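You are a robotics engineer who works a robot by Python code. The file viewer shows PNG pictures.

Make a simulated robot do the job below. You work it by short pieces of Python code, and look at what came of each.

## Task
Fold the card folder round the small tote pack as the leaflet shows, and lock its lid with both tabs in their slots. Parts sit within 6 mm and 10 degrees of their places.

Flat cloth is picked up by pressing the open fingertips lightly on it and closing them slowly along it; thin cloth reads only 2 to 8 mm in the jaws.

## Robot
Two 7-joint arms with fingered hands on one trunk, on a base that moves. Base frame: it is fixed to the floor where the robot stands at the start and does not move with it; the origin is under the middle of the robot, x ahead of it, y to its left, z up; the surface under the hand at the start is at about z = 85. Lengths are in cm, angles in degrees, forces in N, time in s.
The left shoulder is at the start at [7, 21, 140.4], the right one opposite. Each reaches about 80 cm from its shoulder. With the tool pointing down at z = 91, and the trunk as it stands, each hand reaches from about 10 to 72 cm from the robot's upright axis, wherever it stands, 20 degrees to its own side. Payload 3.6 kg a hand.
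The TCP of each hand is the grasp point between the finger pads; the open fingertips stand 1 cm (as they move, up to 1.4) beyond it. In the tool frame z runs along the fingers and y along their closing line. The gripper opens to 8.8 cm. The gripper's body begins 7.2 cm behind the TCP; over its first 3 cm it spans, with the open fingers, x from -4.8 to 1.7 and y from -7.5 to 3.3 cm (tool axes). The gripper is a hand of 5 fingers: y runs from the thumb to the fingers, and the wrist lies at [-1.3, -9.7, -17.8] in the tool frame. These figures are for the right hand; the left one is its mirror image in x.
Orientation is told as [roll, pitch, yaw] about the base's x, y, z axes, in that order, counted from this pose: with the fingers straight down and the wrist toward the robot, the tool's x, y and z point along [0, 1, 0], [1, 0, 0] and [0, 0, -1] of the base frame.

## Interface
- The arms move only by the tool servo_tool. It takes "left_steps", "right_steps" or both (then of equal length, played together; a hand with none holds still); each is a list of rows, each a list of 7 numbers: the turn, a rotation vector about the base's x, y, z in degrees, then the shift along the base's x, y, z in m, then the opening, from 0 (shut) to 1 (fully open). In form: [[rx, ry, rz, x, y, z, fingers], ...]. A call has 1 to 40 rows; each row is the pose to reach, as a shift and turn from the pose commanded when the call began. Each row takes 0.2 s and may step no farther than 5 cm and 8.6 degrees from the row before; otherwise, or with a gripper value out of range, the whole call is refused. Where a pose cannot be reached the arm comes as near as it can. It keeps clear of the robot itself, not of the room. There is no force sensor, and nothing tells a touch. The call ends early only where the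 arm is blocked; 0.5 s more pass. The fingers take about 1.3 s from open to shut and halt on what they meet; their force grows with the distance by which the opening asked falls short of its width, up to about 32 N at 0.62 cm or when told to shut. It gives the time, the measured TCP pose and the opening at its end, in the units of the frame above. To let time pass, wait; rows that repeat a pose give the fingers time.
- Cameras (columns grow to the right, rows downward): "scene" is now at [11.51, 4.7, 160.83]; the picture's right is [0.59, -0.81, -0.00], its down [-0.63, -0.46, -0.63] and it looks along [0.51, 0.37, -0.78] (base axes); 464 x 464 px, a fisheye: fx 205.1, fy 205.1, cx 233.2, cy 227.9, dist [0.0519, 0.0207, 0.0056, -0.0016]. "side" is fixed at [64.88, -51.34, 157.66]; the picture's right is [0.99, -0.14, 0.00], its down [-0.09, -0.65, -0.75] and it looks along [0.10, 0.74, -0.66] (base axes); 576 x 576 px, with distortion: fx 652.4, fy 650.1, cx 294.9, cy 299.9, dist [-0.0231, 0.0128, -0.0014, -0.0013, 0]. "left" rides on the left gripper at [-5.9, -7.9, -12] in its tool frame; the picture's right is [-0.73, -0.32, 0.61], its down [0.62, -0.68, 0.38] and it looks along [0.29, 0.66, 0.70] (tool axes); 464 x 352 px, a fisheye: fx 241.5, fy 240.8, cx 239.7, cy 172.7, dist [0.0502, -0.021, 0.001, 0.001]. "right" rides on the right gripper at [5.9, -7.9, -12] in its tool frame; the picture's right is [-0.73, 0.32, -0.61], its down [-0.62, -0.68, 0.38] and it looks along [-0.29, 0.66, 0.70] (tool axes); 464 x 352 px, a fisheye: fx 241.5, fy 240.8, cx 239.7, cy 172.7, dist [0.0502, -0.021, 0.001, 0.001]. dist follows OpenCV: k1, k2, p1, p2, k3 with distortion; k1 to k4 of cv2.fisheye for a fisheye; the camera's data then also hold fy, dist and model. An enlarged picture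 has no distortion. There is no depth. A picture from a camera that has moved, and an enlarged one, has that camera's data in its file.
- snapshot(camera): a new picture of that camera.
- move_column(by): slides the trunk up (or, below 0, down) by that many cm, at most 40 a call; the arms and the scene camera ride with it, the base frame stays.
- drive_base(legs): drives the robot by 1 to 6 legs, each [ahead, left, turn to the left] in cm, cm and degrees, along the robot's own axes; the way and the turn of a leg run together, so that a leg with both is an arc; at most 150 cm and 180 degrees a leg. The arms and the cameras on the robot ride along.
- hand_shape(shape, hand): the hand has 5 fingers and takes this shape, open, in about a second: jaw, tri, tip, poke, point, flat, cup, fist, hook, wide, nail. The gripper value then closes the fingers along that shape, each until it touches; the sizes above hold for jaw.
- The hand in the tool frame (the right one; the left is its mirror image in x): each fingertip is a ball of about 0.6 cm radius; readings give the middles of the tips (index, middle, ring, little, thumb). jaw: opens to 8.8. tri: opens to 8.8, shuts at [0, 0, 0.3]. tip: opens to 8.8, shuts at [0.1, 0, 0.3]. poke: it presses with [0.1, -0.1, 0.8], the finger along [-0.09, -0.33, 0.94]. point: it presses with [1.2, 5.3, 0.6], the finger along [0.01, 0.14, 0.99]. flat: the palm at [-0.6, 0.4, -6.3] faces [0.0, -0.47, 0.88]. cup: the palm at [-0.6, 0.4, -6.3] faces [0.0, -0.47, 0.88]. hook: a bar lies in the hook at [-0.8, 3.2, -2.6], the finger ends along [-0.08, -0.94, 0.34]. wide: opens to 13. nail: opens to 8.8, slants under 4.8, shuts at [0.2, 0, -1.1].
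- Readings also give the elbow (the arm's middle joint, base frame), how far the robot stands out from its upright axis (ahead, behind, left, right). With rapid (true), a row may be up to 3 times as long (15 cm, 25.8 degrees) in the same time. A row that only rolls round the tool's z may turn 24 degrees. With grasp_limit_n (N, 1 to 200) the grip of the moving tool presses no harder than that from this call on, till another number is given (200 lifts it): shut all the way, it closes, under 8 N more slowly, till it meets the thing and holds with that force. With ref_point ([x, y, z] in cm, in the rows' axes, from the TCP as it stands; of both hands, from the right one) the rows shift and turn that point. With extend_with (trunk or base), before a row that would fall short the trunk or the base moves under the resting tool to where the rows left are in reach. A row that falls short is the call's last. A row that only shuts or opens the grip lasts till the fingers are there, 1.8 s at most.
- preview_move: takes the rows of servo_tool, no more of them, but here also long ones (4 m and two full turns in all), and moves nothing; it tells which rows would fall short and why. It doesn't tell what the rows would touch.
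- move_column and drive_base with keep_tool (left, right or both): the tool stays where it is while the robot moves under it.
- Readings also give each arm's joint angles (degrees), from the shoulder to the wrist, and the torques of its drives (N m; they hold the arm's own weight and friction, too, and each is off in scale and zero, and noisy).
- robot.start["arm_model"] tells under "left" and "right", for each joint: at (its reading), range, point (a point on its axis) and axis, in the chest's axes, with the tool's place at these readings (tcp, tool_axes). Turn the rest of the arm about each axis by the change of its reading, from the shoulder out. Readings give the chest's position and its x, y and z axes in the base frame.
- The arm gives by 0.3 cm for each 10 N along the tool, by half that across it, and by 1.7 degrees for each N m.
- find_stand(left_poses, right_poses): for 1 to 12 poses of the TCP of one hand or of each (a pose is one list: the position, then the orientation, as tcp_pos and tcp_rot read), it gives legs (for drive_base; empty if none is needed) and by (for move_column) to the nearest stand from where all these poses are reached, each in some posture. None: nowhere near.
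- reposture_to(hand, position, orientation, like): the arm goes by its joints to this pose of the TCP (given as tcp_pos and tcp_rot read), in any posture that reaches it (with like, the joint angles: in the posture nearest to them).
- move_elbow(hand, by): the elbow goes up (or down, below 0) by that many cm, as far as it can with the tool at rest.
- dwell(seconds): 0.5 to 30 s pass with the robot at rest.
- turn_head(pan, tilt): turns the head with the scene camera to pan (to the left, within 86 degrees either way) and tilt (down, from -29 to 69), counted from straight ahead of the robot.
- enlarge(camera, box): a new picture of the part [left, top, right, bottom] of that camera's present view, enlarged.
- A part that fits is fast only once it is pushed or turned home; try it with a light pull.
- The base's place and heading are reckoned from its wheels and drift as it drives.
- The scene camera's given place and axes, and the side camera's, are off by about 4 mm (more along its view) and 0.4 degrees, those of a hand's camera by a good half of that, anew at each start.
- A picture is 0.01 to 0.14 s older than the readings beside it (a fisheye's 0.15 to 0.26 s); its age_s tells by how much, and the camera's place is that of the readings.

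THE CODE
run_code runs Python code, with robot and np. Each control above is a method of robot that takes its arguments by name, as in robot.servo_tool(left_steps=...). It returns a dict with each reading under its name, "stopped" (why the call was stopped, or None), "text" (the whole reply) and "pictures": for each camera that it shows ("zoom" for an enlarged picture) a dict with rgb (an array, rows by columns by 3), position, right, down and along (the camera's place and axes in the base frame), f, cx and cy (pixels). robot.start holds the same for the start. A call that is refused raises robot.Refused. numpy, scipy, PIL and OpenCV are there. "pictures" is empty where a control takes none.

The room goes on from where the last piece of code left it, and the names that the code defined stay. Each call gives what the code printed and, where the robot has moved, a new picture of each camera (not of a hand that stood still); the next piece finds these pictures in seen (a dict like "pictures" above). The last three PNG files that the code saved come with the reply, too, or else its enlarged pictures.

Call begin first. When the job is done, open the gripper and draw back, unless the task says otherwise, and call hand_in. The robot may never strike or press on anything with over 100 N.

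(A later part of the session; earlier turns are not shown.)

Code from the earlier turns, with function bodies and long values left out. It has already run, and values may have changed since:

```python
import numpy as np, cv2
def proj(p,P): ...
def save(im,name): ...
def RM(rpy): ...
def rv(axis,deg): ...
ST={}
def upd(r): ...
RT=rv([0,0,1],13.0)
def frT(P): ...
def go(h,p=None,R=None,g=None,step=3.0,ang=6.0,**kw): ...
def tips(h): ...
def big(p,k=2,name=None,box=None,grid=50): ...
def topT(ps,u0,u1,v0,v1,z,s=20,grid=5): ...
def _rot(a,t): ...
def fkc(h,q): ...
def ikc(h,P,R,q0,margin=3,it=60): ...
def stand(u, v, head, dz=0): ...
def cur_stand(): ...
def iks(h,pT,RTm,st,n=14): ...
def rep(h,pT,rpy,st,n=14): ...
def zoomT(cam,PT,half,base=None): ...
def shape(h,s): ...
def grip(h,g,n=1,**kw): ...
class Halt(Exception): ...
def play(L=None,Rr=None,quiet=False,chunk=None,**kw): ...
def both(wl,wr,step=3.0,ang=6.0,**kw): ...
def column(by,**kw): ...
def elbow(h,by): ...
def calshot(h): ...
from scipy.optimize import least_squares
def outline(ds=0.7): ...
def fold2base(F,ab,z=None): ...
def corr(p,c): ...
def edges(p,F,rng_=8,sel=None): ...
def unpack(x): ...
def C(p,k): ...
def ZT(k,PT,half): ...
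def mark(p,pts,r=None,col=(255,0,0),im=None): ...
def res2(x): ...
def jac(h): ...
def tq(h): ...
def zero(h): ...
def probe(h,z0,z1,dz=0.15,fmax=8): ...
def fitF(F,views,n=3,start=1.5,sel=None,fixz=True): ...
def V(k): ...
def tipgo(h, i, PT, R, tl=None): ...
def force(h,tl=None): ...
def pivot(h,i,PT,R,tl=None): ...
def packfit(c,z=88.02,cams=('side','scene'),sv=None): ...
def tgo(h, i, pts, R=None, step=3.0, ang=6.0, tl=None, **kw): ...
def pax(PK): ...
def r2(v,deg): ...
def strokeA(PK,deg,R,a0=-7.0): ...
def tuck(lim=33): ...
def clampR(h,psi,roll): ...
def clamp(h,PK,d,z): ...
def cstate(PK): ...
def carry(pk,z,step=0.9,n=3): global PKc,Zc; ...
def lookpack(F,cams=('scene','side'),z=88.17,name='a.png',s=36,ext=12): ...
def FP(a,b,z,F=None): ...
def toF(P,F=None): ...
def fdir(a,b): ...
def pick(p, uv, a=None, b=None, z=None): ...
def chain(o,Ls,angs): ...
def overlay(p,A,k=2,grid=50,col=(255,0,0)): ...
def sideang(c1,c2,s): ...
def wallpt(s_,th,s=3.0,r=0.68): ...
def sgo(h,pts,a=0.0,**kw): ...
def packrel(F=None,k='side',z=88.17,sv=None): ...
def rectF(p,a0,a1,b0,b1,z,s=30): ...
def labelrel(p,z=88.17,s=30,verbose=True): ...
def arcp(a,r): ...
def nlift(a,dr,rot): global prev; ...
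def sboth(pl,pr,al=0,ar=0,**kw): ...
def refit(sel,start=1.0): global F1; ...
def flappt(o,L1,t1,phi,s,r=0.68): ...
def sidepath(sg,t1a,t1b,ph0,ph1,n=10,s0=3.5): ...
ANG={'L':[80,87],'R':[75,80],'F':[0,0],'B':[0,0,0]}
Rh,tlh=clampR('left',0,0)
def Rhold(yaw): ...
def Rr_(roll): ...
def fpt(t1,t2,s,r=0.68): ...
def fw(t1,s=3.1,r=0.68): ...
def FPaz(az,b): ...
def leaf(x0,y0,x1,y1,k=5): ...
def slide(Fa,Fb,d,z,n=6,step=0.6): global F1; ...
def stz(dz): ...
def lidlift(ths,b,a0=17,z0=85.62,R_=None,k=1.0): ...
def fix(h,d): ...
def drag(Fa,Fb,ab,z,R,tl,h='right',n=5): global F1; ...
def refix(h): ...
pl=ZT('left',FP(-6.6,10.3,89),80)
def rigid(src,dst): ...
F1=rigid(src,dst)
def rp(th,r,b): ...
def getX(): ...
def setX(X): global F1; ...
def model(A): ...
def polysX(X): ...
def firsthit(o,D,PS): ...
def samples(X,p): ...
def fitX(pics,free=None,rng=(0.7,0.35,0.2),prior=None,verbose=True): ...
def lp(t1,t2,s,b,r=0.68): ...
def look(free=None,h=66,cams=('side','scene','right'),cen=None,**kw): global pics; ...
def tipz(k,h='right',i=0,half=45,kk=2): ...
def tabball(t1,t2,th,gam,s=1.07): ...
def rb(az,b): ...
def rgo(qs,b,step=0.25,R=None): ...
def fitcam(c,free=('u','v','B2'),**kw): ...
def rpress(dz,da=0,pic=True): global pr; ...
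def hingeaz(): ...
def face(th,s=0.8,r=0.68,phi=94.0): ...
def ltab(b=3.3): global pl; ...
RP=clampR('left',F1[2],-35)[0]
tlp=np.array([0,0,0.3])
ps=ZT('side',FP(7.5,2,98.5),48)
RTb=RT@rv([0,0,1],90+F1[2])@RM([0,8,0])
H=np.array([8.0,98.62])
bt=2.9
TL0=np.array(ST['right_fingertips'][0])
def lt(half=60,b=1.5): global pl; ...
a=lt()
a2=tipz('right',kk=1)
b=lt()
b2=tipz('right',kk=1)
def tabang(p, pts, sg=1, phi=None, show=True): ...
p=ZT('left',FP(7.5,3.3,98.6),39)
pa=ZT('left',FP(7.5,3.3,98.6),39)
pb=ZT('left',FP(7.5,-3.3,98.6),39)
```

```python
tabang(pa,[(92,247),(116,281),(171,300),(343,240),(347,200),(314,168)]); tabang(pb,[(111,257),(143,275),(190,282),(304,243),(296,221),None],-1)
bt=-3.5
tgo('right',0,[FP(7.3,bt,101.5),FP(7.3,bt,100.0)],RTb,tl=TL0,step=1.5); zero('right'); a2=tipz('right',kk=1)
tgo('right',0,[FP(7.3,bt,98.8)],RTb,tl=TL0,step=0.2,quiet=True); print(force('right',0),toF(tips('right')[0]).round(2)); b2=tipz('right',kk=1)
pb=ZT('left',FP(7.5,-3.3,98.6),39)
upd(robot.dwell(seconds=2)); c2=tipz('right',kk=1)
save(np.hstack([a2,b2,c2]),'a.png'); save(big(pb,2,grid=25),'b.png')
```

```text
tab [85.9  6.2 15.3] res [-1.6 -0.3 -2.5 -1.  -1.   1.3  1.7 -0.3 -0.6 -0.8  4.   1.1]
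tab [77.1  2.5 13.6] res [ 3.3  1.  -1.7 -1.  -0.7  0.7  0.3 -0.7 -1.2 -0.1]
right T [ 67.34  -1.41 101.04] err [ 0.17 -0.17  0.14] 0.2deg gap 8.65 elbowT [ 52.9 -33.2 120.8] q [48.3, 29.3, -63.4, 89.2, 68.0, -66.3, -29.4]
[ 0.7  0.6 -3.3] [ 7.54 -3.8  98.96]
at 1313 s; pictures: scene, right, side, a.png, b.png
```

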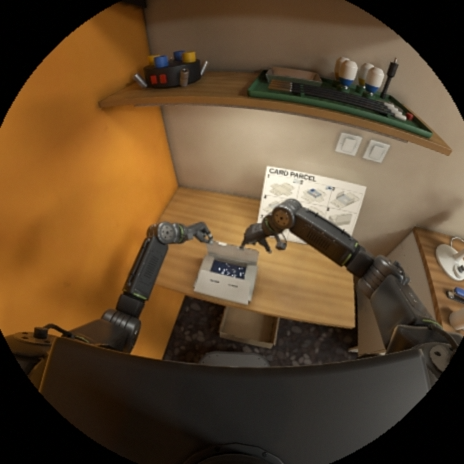

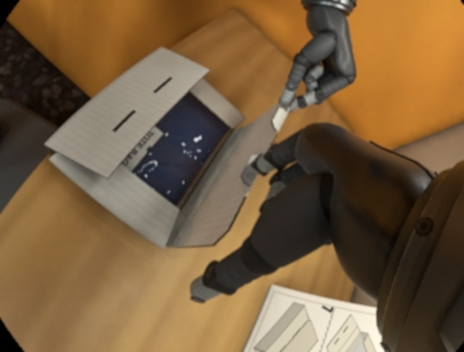

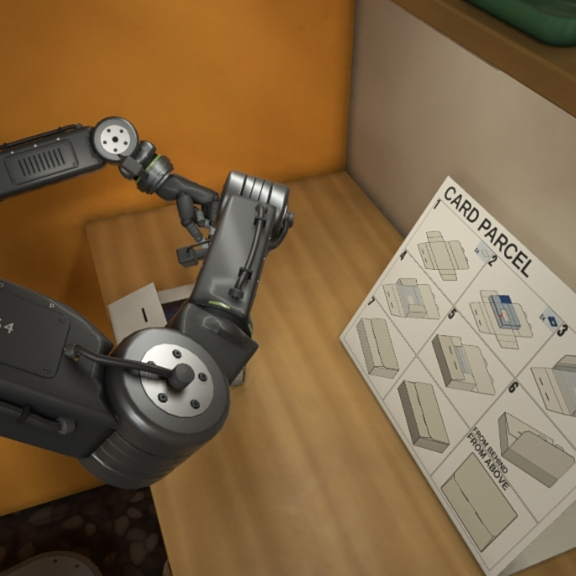

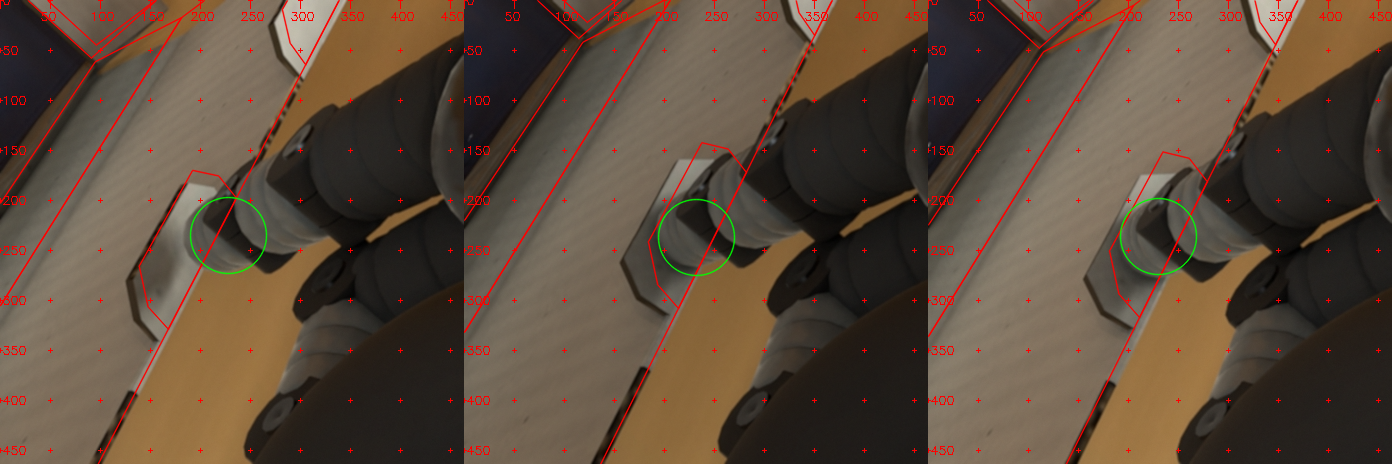

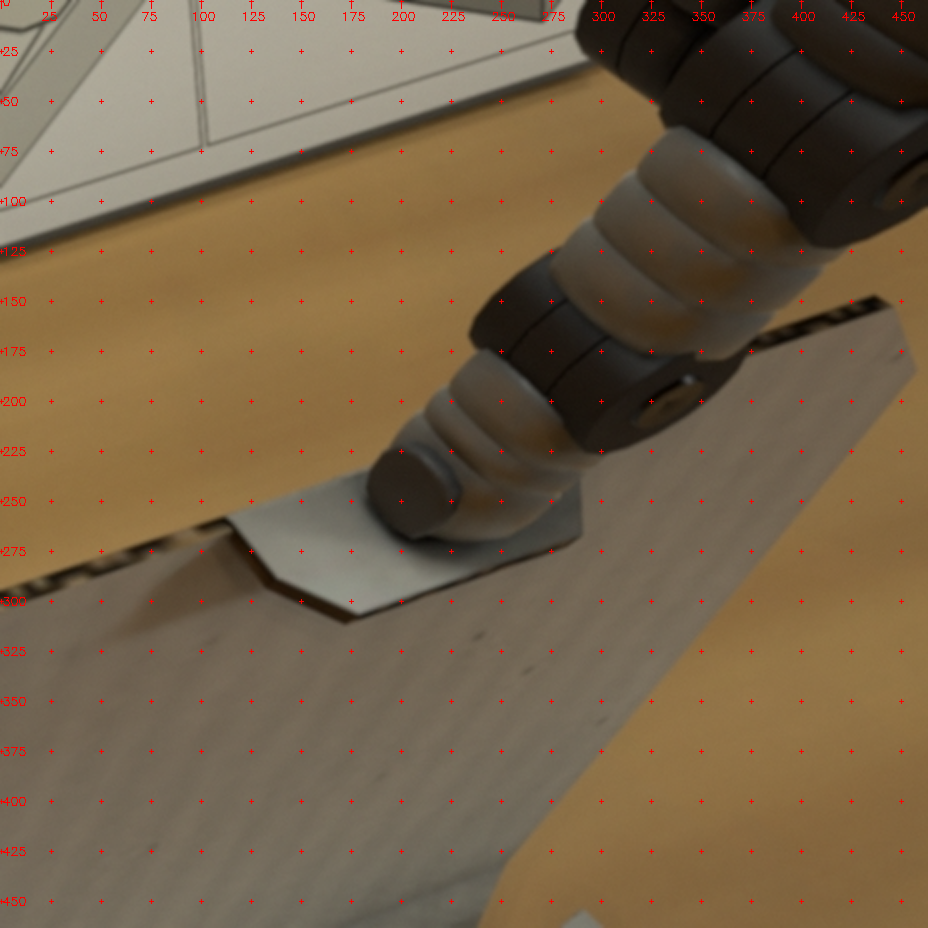

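```python
tabang(pb,[(113,257),(139,288),(179,306),(290,267),(289,240),None],-1)
tgo('right',0,[FP(7.1,bt,98.62)],RTb,tl=TL0,step=0.15,quiet=True); print(force('right',0),toF(tips('right')[0]).round(2))
upd(robot.dwell(seconds=3)); pb1=ZT('left',FP(7.5,-3.3,98.6),39)
tgo('right',0,[FP(7.2,bt,99.6),FP(7.6,bt,101.5)],RTb,tl=TL0,step=0.4,quiet=True); upd(robot.dwell(seconds=2))
pb=ZT('left',FP(7.5,-3.3,98.6),39); save(big(pb1,2,grid=25),'a.png'); save(big(pb,2,grid=25),'b.png')
```

```text
tab [104.4   2.   15.8] res [ 2.5  3.7 -2.3 -0.1 -1.1  1.3  0.9  0.2 -0.  -5.1]
[-0.4 -0.6 -1.8] [ 7.49 -3.59 98.98]
at 1321 s; pictures: scene, right, side, a.png, b.png
```

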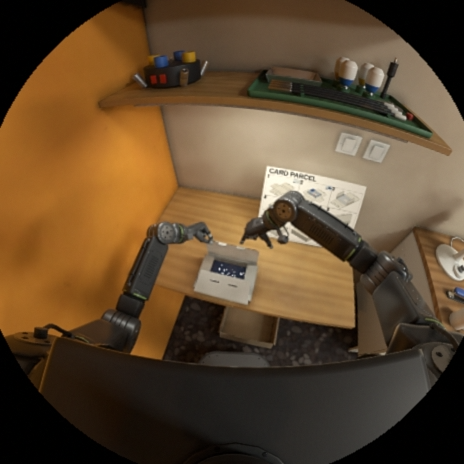

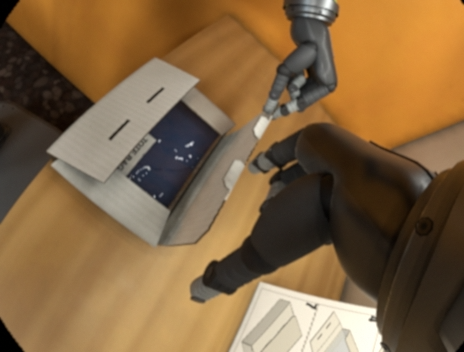

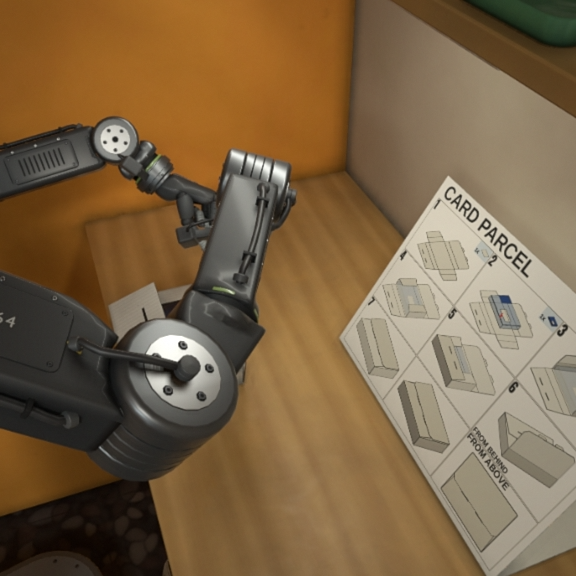

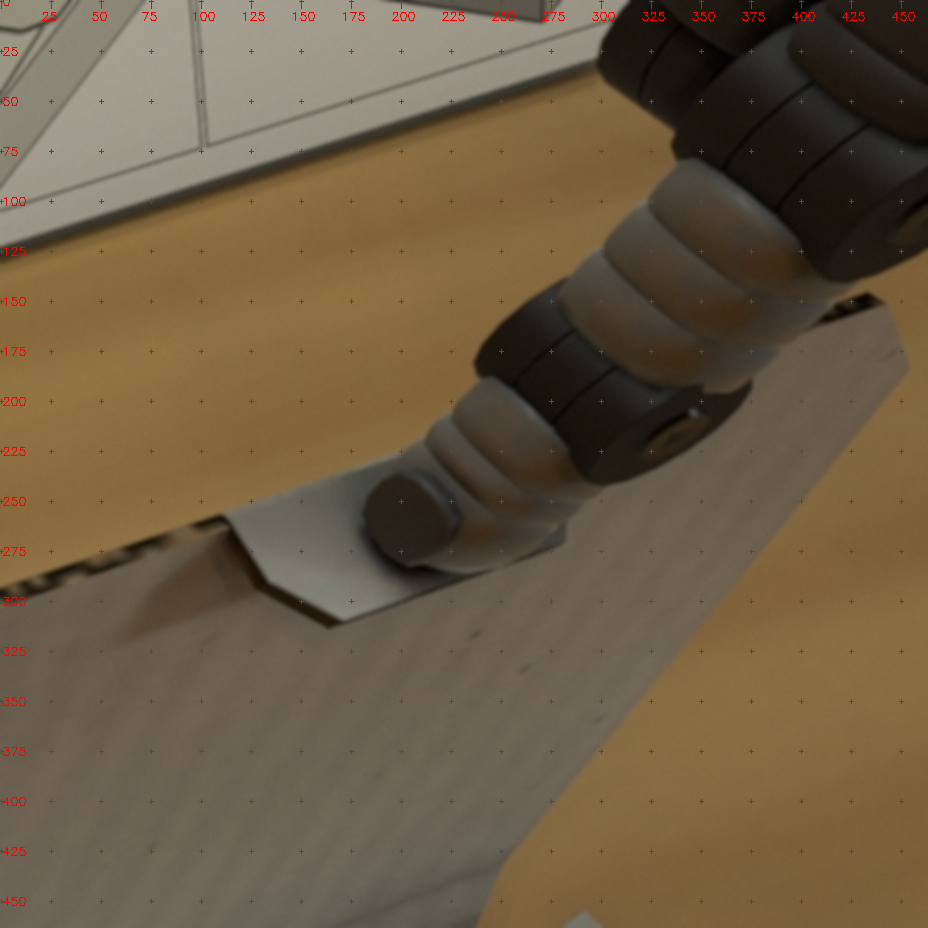

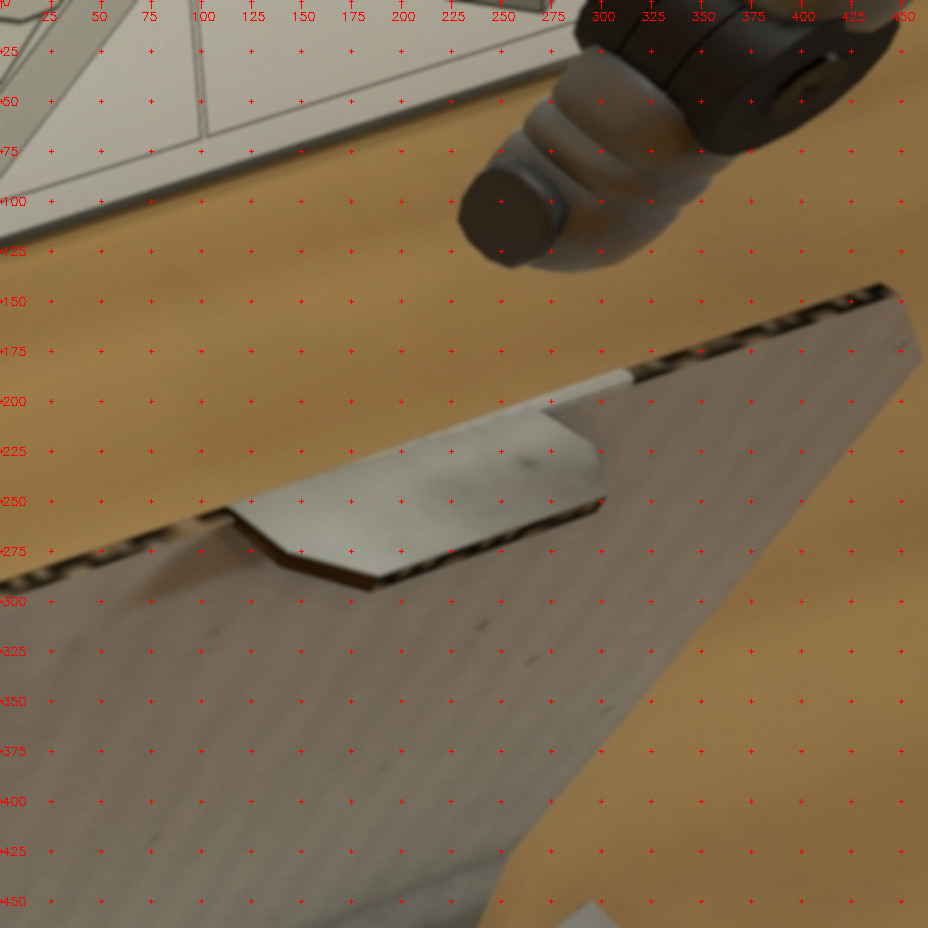

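```python
tabang(pb1,[(111,256),(134,290),(171,310),(282,270),None,None],-1); tabang(pb,[(114,252),(143,275),(189,287),(302,247),(296,222),None],-1)
tgo('right',0,[FP(7.15,bt,100),FP(7.1,bt,98.52)],RTb,tl=TL0,step=0.25,quiet=True); print(force('right',0),toF(tips('right')[0]).round(2))
upd(robot.dwell(seconds=3)); pb1=ZT('left',FP(7.5,-3.3,98.6),39)
tgo('right',0,[FP(7.2,bt,99.6),FP(7.3,bt,101)],RTb,tl=TL0,step=0.4,quiet=True)
bt=2.9
tgo('right',0,[FP(7.2,bt,101),FP(7.15,bt,100)],RTb,tl=TL0,step=2,quiet=True); zero('right')
tgo('right',0,[FP(7.1,bt,98.62)],RTb,tl=TL0,step=0.25,quiet=True); print(force('right',0),toF(tips('right')[0]).round(2))
upd(robot.dwell(seconds=3)); pa1=ZT('left',FP(7.5,3.3,98.6),39)
tgo('right',0,[FP(7.2,bt,99.6),FP(8.5,0,102)],RTb,tl=TL0,step=0.6,quiet=True); upd(robot.dwell(seconds=2))
pa=ZT('left',FP(7.5,3.3,98.6),39); pb=ZT('left',FP(7.5,-3.3,98.6),39)
cr=lambda p:big(p,2,grid=25)[300:700]
save(np.vstack([big(pa1,2,grid=25)[:30],cr(pa1),cr(pb1)]),'a.png'); save(big(pa,2,grid=25),'b.png'); save(big(pb,2,grid=25),'c.png')
```

```text
tab [112.1   0.2  13.2] res [ 2.4  2.9 -2.1 -1.8 -0.7 -0.6  0.4 -0.5]
tab [86.9  5.  13.4] res [ 2.2  1.4 -1.2 -0.8 -0.9  0.4  0.7 -0.  -0.8 -1. ]
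[ 0.7  0.3 -3.5] [ 7.35 -3.51 98.95]
[ 0.   0.2 -2.3] [ 7.25  2.75 98.83]
at 1340 s; pictures: scene, right, side, a.png, b.png, c.png
```

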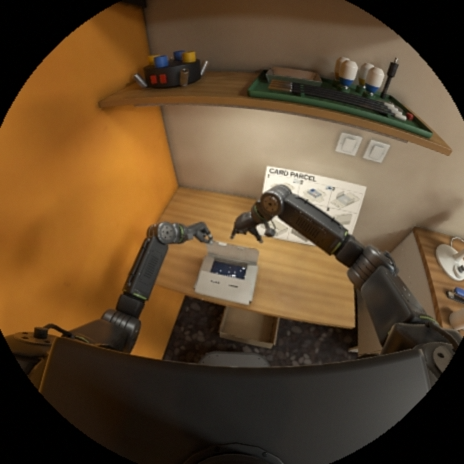

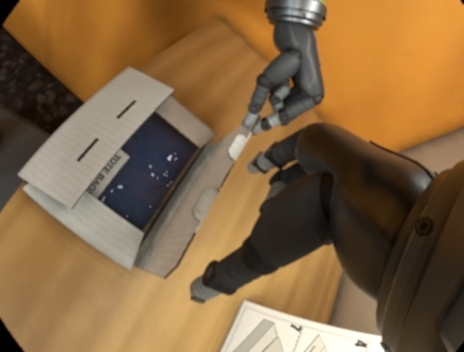

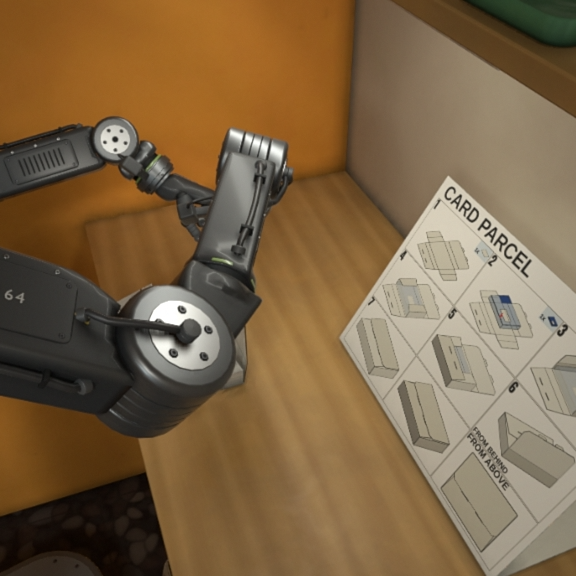

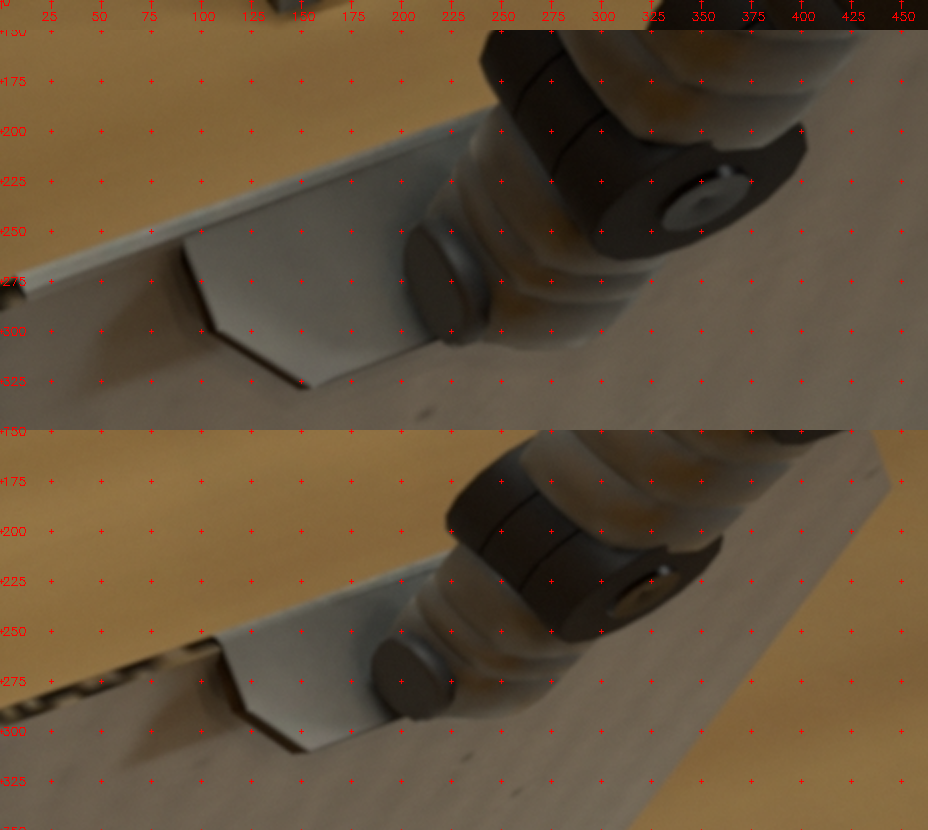

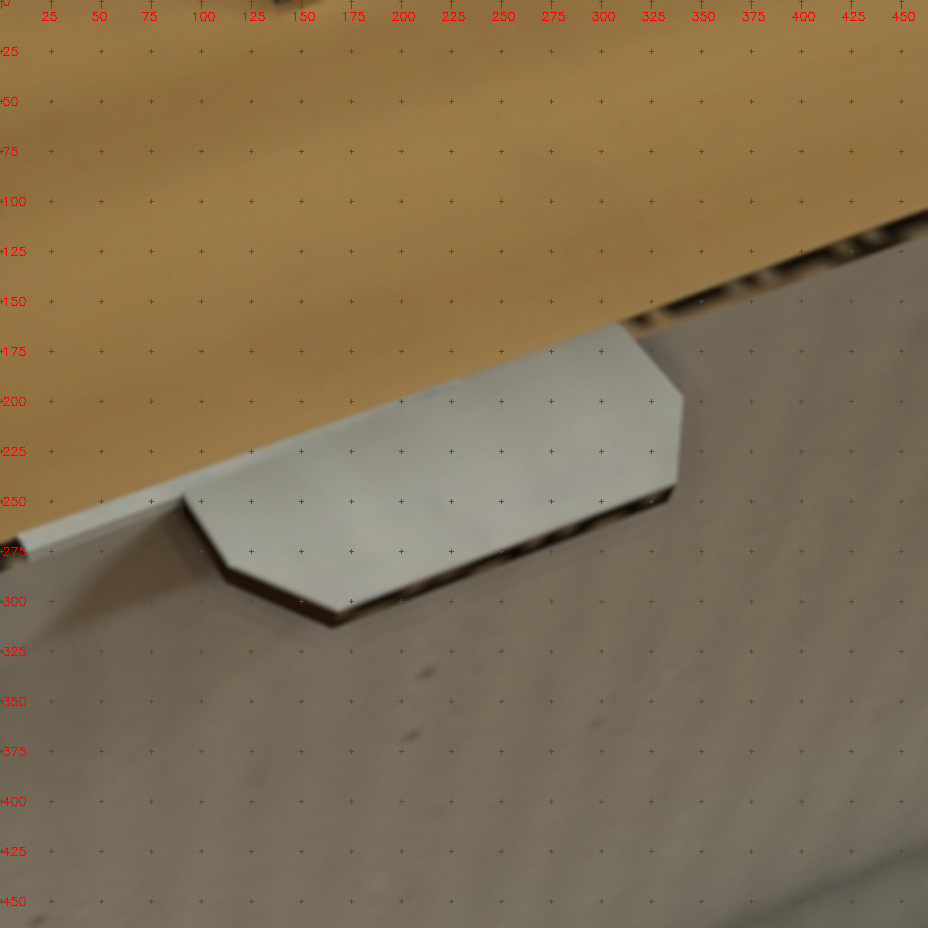

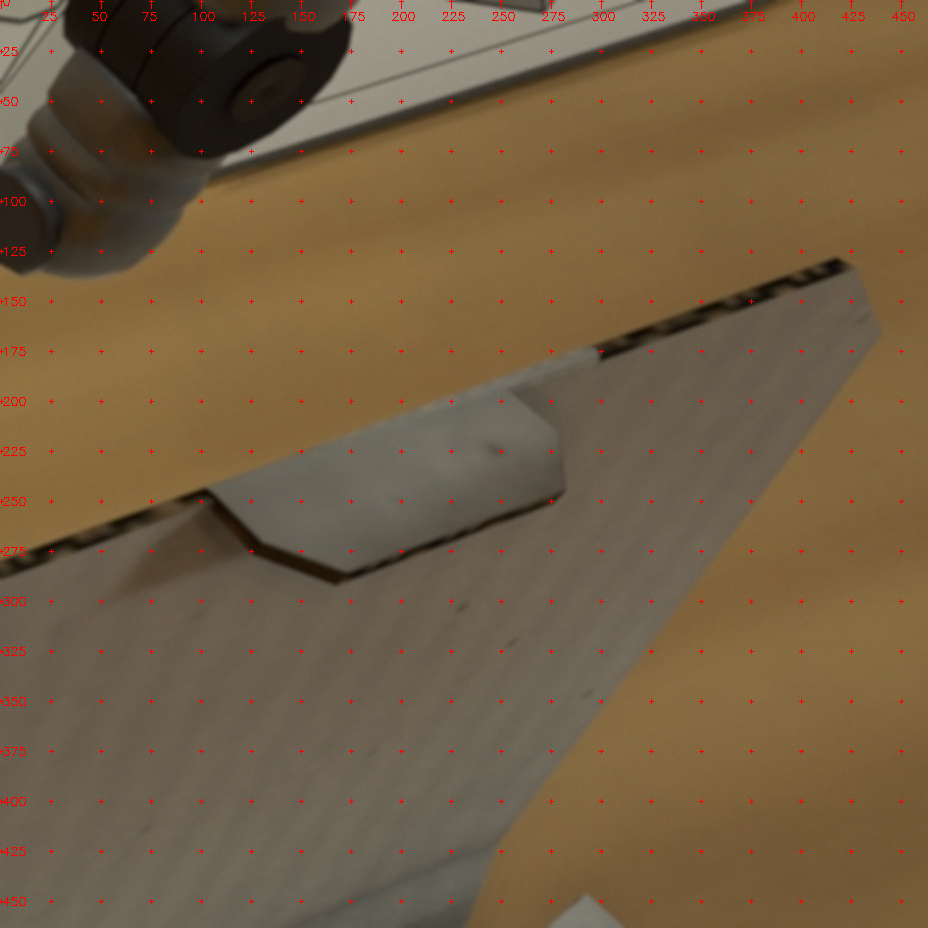

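```python
import glob
try:
    print(tabang(pa,[(92,245),(115,282),(169,304),(338,241),(341,197),(309,160)]))
    print(tabang(pb,[(103,243),(132,270),(173,286),(282,245),(279,215),None],-1))
except Exception as e:
    print('err',e)
print(F1,ANG)
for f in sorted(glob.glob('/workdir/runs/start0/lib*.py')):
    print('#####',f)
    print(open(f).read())
```

```text
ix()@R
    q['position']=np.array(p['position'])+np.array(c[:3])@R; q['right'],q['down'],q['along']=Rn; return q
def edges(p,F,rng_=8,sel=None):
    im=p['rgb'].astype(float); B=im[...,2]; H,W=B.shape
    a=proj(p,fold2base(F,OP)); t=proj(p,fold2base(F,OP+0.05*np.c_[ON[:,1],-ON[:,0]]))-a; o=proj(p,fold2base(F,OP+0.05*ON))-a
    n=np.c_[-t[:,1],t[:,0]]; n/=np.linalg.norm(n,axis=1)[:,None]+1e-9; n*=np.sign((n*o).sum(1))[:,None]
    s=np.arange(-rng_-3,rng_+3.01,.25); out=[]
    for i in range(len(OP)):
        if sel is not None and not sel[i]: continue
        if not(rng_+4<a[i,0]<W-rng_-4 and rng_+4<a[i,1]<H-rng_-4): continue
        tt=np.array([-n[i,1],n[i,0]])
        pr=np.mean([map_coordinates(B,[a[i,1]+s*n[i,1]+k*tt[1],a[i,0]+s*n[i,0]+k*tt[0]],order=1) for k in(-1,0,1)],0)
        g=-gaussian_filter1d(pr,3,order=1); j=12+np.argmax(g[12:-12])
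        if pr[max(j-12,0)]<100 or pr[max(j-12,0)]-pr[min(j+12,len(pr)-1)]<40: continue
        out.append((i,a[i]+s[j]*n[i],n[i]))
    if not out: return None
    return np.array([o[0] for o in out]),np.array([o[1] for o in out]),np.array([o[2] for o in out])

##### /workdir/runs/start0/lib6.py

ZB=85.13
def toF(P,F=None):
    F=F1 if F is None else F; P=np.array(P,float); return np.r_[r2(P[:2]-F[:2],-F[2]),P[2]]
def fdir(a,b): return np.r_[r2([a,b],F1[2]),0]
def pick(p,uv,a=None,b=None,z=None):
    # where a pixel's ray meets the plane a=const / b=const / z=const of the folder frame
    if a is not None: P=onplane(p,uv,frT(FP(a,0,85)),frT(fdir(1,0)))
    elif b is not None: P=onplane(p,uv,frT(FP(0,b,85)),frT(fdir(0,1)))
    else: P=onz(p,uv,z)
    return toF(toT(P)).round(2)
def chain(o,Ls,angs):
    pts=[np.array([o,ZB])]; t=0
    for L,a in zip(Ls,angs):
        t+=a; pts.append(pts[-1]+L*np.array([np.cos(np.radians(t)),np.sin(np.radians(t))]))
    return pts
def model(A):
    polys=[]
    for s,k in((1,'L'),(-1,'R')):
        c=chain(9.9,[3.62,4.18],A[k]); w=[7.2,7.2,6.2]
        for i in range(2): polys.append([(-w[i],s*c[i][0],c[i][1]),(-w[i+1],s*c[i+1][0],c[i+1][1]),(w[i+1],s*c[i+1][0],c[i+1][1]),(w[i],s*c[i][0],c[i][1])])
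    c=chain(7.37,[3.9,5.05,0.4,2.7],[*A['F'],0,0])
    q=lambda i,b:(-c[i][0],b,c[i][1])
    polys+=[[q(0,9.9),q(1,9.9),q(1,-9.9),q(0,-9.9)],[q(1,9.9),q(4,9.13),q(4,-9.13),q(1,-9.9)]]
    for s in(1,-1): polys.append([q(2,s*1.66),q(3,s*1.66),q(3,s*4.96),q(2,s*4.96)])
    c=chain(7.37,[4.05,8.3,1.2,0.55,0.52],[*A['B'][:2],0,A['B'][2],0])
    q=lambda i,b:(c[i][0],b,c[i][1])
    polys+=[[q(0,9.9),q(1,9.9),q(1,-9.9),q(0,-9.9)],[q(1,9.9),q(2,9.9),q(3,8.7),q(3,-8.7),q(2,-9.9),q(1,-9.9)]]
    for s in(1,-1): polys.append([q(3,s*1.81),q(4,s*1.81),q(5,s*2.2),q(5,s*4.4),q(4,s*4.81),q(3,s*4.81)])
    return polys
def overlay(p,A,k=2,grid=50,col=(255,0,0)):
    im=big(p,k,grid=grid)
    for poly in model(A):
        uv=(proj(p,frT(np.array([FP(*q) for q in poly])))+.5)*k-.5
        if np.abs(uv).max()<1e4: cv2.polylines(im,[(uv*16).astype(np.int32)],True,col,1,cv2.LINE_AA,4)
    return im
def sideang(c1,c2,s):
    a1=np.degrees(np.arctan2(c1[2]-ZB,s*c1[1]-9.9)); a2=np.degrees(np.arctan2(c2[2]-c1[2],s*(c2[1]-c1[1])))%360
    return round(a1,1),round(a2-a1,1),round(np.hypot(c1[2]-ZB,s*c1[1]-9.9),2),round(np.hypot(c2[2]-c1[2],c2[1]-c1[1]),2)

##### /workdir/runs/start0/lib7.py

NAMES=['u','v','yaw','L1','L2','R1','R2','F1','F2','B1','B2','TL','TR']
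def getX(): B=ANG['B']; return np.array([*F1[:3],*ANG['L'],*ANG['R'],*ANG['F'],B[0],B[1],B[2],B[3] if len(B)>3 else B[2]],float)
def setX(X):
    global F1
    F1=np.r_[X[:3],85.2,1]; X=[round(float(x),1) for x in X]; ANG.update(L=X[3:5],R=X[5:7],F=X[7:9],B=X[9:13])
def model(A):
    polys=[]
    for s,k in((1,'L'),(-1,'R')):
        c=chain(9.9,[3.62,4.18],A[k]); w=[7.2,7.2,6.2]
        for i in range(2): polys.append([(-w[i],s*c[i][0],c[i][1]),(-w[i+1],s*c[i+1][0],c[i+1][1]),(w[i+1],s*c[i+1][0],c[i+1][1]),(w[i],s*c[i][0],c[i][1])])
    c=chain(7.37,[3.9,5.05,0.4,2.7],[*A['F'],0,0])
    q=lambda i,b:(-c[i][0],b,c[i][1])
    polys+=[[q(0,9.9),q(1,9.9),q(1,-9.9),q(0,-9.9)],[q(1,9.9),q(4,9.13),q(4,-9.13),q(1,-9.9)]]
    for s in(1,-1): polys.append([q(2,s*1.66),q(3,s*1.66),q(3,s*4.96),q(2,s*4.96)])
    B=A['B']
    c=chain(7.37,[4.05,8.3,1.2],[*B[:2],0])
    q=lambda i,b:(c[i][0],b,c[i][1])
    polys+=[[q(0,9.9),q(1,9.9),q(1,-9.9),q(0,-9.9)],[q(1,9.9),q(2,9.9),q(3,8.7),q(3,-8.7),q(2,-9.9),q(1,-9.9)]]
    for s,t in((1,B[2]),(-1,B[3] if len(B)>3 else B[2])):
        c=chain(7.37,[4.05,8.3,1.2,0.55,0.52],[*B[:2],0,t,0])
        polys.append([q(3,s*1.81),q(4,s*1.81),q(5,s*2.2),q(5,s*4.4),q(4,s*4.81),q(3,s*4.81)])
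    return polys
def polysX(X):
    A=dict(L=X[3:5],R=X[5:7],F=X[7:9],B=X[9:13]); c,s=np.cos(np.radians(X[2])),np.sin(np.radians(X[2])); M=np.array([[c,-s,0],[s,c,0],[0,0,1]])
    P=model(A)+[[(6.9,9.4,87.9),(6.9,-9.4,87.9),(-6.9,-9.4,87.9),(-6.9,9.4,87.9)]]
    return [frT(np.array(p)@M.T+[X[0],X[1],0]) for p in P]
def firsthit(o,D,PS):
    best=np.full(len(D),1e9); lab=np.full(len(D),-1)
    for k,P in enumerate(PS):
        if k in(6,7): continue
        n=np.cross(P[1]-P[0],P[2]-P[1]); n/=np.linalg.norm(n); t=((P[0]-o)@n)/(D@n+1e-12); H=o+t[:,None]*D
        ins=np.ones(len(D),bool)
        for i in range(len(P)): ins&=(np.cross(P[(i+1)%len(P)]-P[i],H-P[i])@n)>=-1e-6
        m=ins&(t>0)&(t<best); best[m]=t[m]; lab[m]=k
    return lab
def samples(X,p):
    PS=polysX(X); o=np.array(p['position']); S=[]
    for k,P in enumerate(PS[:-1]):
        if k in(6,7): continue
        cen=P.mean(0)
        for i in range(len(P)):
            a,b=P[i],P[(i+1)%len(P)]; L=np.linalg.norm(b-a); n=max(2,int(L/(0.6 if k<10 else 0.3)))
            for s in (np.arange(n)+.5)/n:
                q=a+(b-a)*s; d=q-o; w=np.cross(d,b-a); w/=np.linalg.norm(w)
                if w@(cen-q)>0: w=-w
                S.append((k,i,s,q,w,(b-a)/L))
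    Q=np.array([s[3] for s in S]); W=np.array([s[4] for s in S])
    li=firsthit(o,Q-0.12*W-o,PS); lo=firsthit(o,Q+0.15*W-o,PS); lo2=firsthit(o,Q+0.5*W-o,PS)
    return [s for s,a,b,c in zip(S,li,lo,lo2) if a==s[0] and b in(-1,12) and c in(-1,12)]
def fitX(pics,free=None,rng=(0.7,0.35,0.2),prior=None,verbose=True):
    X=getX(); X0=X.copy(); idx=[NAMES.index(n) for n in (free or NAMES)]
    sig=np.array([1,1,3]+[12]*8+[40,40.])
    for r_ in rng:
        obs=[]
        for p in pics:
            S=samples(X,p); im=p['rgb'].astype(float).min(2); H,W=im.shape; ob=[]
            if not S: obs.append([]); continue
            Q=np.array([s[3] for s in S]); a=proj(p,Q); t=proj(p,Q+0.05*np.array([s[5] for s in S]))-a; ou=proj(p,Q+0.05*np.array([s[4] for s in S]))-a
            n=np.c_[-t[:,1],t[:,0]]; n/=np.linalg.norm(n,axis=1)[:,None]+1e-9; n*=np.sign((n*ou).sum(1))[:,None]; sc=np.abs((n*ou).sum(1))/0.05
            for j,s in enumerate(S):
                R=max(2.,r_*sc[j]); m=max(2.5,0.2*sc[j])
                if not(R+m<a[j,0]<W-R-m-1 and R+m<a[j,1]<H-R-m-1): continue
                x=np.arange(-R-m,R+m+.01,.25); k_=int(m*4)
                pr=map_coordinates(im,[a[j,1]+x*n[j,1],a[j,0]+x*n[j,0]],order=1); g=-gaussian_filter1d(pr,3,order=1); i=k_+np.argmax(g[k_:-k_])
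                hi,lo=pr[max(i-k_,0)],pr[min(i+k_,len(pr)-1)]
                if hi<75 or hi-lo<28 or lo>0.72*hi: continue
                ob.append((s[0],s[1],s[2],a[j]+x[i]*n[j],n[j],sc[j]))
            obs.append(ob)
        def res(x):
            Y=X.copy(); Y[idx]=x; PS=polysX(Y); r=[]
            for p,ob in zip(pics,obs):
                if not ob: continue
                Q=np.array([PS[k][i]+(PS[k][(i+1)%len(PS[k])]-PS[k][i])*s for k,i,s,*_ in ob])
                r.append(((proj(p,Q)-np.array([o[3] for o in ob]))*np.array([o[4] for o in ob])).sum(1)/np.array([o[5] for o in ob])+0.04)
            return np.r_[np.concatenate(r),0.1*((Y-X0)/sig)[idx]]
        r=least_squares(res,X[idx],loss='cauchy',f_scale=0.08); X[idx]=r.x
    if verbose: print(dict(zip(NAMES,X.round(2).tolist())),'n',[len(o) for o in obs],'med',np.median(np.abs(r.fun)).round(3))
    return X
at 1340 s; pictures: none, as the robot has not moved
```

```python
print(tabang(pa,[(92,245),(115,282),(169,304),(338,241),(341,197),(309,160)]))
print(tabang(pb,[(103,243),(132,270),(173,286),(282,245),(279,215),None],-1))
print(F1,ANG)
fs=sorted(glob.glob('/workdir/runs/start0/lib*.py')); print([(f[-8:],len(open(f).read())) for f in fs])
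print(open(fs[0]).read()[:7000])
```

```text
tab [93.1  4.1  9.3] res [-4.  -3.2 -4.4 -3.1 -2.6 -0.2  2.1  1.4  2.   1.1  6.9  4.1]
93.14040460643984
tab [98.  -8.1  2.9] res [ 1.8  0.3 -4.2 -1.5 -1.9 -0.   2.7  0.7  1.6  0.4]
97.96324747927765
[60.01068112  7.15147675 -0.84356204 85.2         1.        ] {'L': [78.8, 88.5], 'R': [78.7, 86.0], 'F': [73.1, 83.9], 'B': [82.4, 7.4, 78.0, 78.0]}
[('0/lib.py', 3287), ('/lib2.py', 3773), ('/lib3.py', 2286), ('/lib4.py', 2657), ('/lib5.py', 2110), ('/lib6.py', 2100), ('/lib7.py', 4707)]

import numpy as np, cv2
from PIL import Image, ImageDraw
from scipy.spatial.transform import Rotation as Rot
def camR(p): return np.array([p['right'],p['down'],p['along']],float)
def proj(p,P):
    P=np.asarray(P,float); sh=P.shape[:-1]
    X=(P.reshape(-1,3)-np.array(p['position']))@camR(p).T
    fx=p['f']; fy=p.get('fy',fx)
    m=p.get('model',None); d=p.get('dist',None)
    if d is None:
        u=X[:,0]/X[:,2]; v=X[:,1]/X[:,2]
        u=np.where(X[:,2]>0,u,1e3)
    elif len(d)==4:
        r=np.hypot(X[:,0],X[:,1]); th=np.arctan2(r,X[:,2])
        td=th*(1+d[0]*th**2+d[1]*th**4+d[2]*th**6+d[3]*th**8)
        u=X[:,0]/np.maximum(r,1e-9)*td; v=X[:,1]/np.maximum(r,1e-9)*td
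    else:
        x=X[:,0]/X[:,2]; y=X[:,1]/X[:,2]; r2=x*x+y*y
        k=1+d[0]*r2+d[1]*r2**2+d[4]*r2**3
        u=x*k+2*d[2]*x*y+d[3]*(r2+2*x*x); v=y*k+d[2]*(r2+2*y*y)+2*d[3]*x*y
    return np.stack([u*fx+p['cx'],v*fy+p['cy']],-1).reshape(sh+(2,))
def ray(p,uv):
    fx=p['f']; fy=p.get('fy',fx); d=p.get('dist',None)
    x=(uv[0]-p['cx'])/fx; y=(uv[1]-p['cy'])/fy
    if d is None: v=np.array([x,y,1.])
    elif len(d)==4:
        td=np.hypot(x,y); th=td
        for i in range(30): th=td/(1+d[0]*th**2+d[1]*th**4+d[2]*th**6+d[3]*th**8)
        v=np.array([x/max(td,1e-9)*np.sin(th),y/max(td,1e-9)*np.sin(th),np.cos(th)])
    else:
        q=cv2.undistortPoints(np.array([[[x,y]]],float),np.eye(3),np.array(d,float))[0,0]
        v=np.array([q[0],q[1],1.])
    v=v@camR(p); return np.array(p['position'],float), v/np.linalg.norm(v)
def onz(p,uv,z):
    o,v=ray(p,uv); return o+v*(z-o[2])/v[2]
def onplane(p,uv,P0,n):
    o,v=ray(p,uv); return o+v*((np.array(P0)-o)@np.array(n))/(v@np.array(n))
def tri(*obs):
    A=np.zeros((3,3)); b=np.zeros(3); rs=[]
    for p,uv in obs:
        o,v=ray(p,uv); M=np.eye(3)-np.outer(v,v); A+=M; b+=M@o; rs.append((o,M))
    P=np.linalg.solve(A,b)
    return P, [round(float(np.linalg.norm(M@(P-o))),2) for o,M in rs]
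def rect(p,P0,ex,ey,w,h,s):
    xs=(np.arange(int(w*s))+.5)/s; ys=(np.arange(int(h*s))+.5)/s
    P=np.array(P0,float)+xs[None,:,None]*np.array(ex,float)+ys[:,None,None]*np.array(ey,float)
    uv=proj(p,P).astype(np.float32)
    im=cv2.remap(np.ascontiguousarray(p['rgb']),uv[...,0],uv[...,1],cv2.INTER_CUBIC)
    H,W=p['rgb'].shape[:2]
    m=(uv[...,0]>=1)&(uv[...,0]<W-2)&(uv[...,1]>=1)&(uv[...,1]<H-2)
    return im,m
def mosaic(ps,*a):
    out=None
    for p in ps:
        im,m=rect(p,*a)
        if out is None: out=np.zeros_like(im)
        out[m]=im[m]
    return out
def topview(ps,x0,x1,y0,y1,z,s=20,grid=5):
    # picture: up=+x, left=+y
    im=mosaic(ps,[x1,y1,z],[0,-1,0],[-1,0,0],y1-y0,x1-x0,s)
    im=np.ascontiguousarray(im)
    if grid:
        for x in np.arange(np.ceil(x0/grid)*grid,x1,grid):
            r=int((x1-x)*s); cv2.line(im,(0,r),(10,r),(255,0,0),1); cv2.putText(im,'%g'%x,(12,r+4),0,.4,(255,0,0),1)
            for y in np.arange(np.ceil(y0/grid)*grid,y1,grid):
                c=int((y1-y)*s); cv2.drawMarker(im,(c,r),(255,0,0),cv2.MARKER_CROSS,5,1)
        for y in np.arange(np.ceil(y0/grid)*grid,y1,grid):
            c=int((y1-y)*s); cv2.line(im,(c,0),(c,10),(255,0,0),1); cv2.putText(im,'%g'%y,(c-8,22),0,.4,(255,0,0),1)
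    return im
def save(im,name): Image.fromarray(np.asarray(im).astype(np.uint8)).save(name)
at 1340 s; pictures: none, as the robot has not moved
```

```python
print('tlh',tlh,'TL0',TL0)
print(ST.keys())
print({k:v for k,v in ST.items() if k not in('pictures','text')})
ANG['B']=[82.4,7.4,93,98]
s1=V('side'); s2=V('scene')
save(overlay(s1,ANG,2),'a.png'); save(overlay(s2,ANG,2),'b.png')
```

```text
tlh [ 0.    -0.025  0.27 ] TL0 [-0.02  4.87  0.22]
dict_keys(['stopped', 'time_s', 'left_tcp_pos', 'left_tcp_rot', 'left_finger_gap', 'left_shape', 'left_fingertips', 'left_joint angles', 'left_joint torques', 'left_elbow', 'right_tcp_pos', 'right_tcp_rot', 'right_finger_gap', 'right_shape', 'right_fingertips', 'right_joint angles', 'right_joint torques', 'right_elbow', 'trunk travel left (down, up)', 'robot x, y, heading', 'stands out', 'chest position', 'chest axes', 'head pan, tilt', 'arm_model', "left joints allow a turn about the tool's z of", "right joints allow a turn about the tool's z of", 'left hand out of reach, approached as far as the arm can', 'right hand out of reach, approached as far as the arm can'])
{'stopped': None, 'time_s': 1340.1, 'left_tcp_pos': [63.37, 29.55, 97.93], 'left_tcp_rot': [-35.1, -1.2, 12.2], 'left_finger_gap': 0.0, 'left_shape': 'tip', 'left_fingertips': [[-0.24, 0.23, 0.33], [0.76, -0.19, -5.01], [2.09, -0.37, -5.51], [3.1, -0.53, -5.9], [-0.1, -0.62, 0.19]], 'left_joint angles': [15.4, 14.9, -13.4, 86.4, 50.7, -58.9, 4.1], 'left_joint torques': [7.15, 1.62, 1.58, 4.71, 0.52, 0.71, -0.01], 'left_elbow': [22.52, 31.32, 110.14], 'right_tcp_pos': [66.38, 17.53, 103.03], 'right_tcp_rot': [-0.1, 8.2, 102.1], 'right_finger_gap': 8.81, 'right_shape': 'tip', 'right_fingertips': [[0.02, 4.86, 0.12], [-0.67, -0.31, -3.96], [-2.08, -0.6, -4.65], [-3.04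, -0.72, -5.24], [0.06, -4.98, 0.07]], 'right_joint angles': [51.7, 22.9, -62.4, 83.6, 67.3, -69.2, -28.9], 'right_joint torques': [13.31, 0.49, 5.44, 2.42, 0.25, 0.23, 0.0], 'right_elbow': [59.23, -16.79, 121.12], 'trunk travel left (down, up)': [-92.0, 2.0], 'robot x, y, heading': [18.33, -2.18, 24.8], 'stands out': [58.6, 26.7, 34.6, 38.2], 'chest position': [18.68, -1.67, 138.32], 'chest axes': [[0.9084, 0.4181, -0.0029], [-0.4181, 0.9084, -0.0002], [0.0026, 0.0014, 1.0]], 'head pan, tilt': [2.1, 52.0], 'arm_model': {'left': {'at': [-34.92, 33.78, 35.56, 121.72, 50.52, -64.0, -7.69], 'range': [[-66.0, 170.0], [-23.0, 147.0], [-147.0, 147.0], [2.0, 144.0], [-164.0, 164.0], [-81.0, 81.0], [-172.0, 172.0]], 'point': [[6.73, 14.08, 0.04], [6.73, 20.87, 0.05], [2.37, 26.0, -6.22], [-5.34, 39.36, -21.44], [3.87, 42.59, -21.66], [23.17, 44.93, -17.9], [26.5, 44.93, -22.28]], 'axis': [[0.0, -1.0, -0.0011], [0.821, 0.0006, -0.5709], [0.4745, -0.5568, 0.6818], [0.2193, -0.6753, -0.7042], [-0.9746, -0.1186, -0.1898], [0.1049, -0.9912, 0.0803], [-0.6049, 0.0005, 0.7963]], 'slides': [False, False, False, False, False, False, False], 'tcp': [32.93, 43.67, -35.65], 'tool_axes': [[0.0017, 1.0, 0.0007], [1.0, -0.0017, 0.0039], [0.0039, 0.0007, -1.0]]}, 'right': {'at': [70.27, 21.24, -85.08, 93.13, 35.81, -77.76, 75.72], 'range': [[-66.0, 170.0], [-23.0, 147.0], [-147.0, 147.0], [2.0, 144.0], [-164.0, 164.0], [-81.0, 81.0], [-172.0, 172.0]], 'point': [[6.73, -14.39, 0.01], [6.73, -21.19, 0.0], [14.81, -24.52, -2.88], [34.74, -29.59, -9.72], [40.34, -21.67, -10.85], [46.68, -2.91, -11.29], [50.0, -2.91, -15.67]], 'axis': [[0.0, -1.0, -0.0011], [-0.3358, 0.0011, -0.9419], [0.8779, -0.362, -0.3134], [0.3053, -0.0811, 0.9488], [0.3204, 0.947, -0.0222], [0.7723, -0.2476, 0.5851], [0.604, 0.0009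, -0.797]], 'slides': [False, False, False, False, False, False, False], 'tcp': [56.42, -1.63, -29.04], 'tool_axes': [[0.0002, 1.0, 0.0013], [1.0, -0.0002, 0.0028], [0.0028, 0.0013, -1.0]]}}, "left joints allow a turn about the tool's z of": [70.0, -50.0], "right joints allow a turn about the tool's z of": [60.0, -50.0], 'left hand out of reach, approached as far as the arm can': 'row 1', 'right hand out of reach, approached as far as the arm can': 'row 1'}
at 1340 s; pictures: a.png, b.png
```

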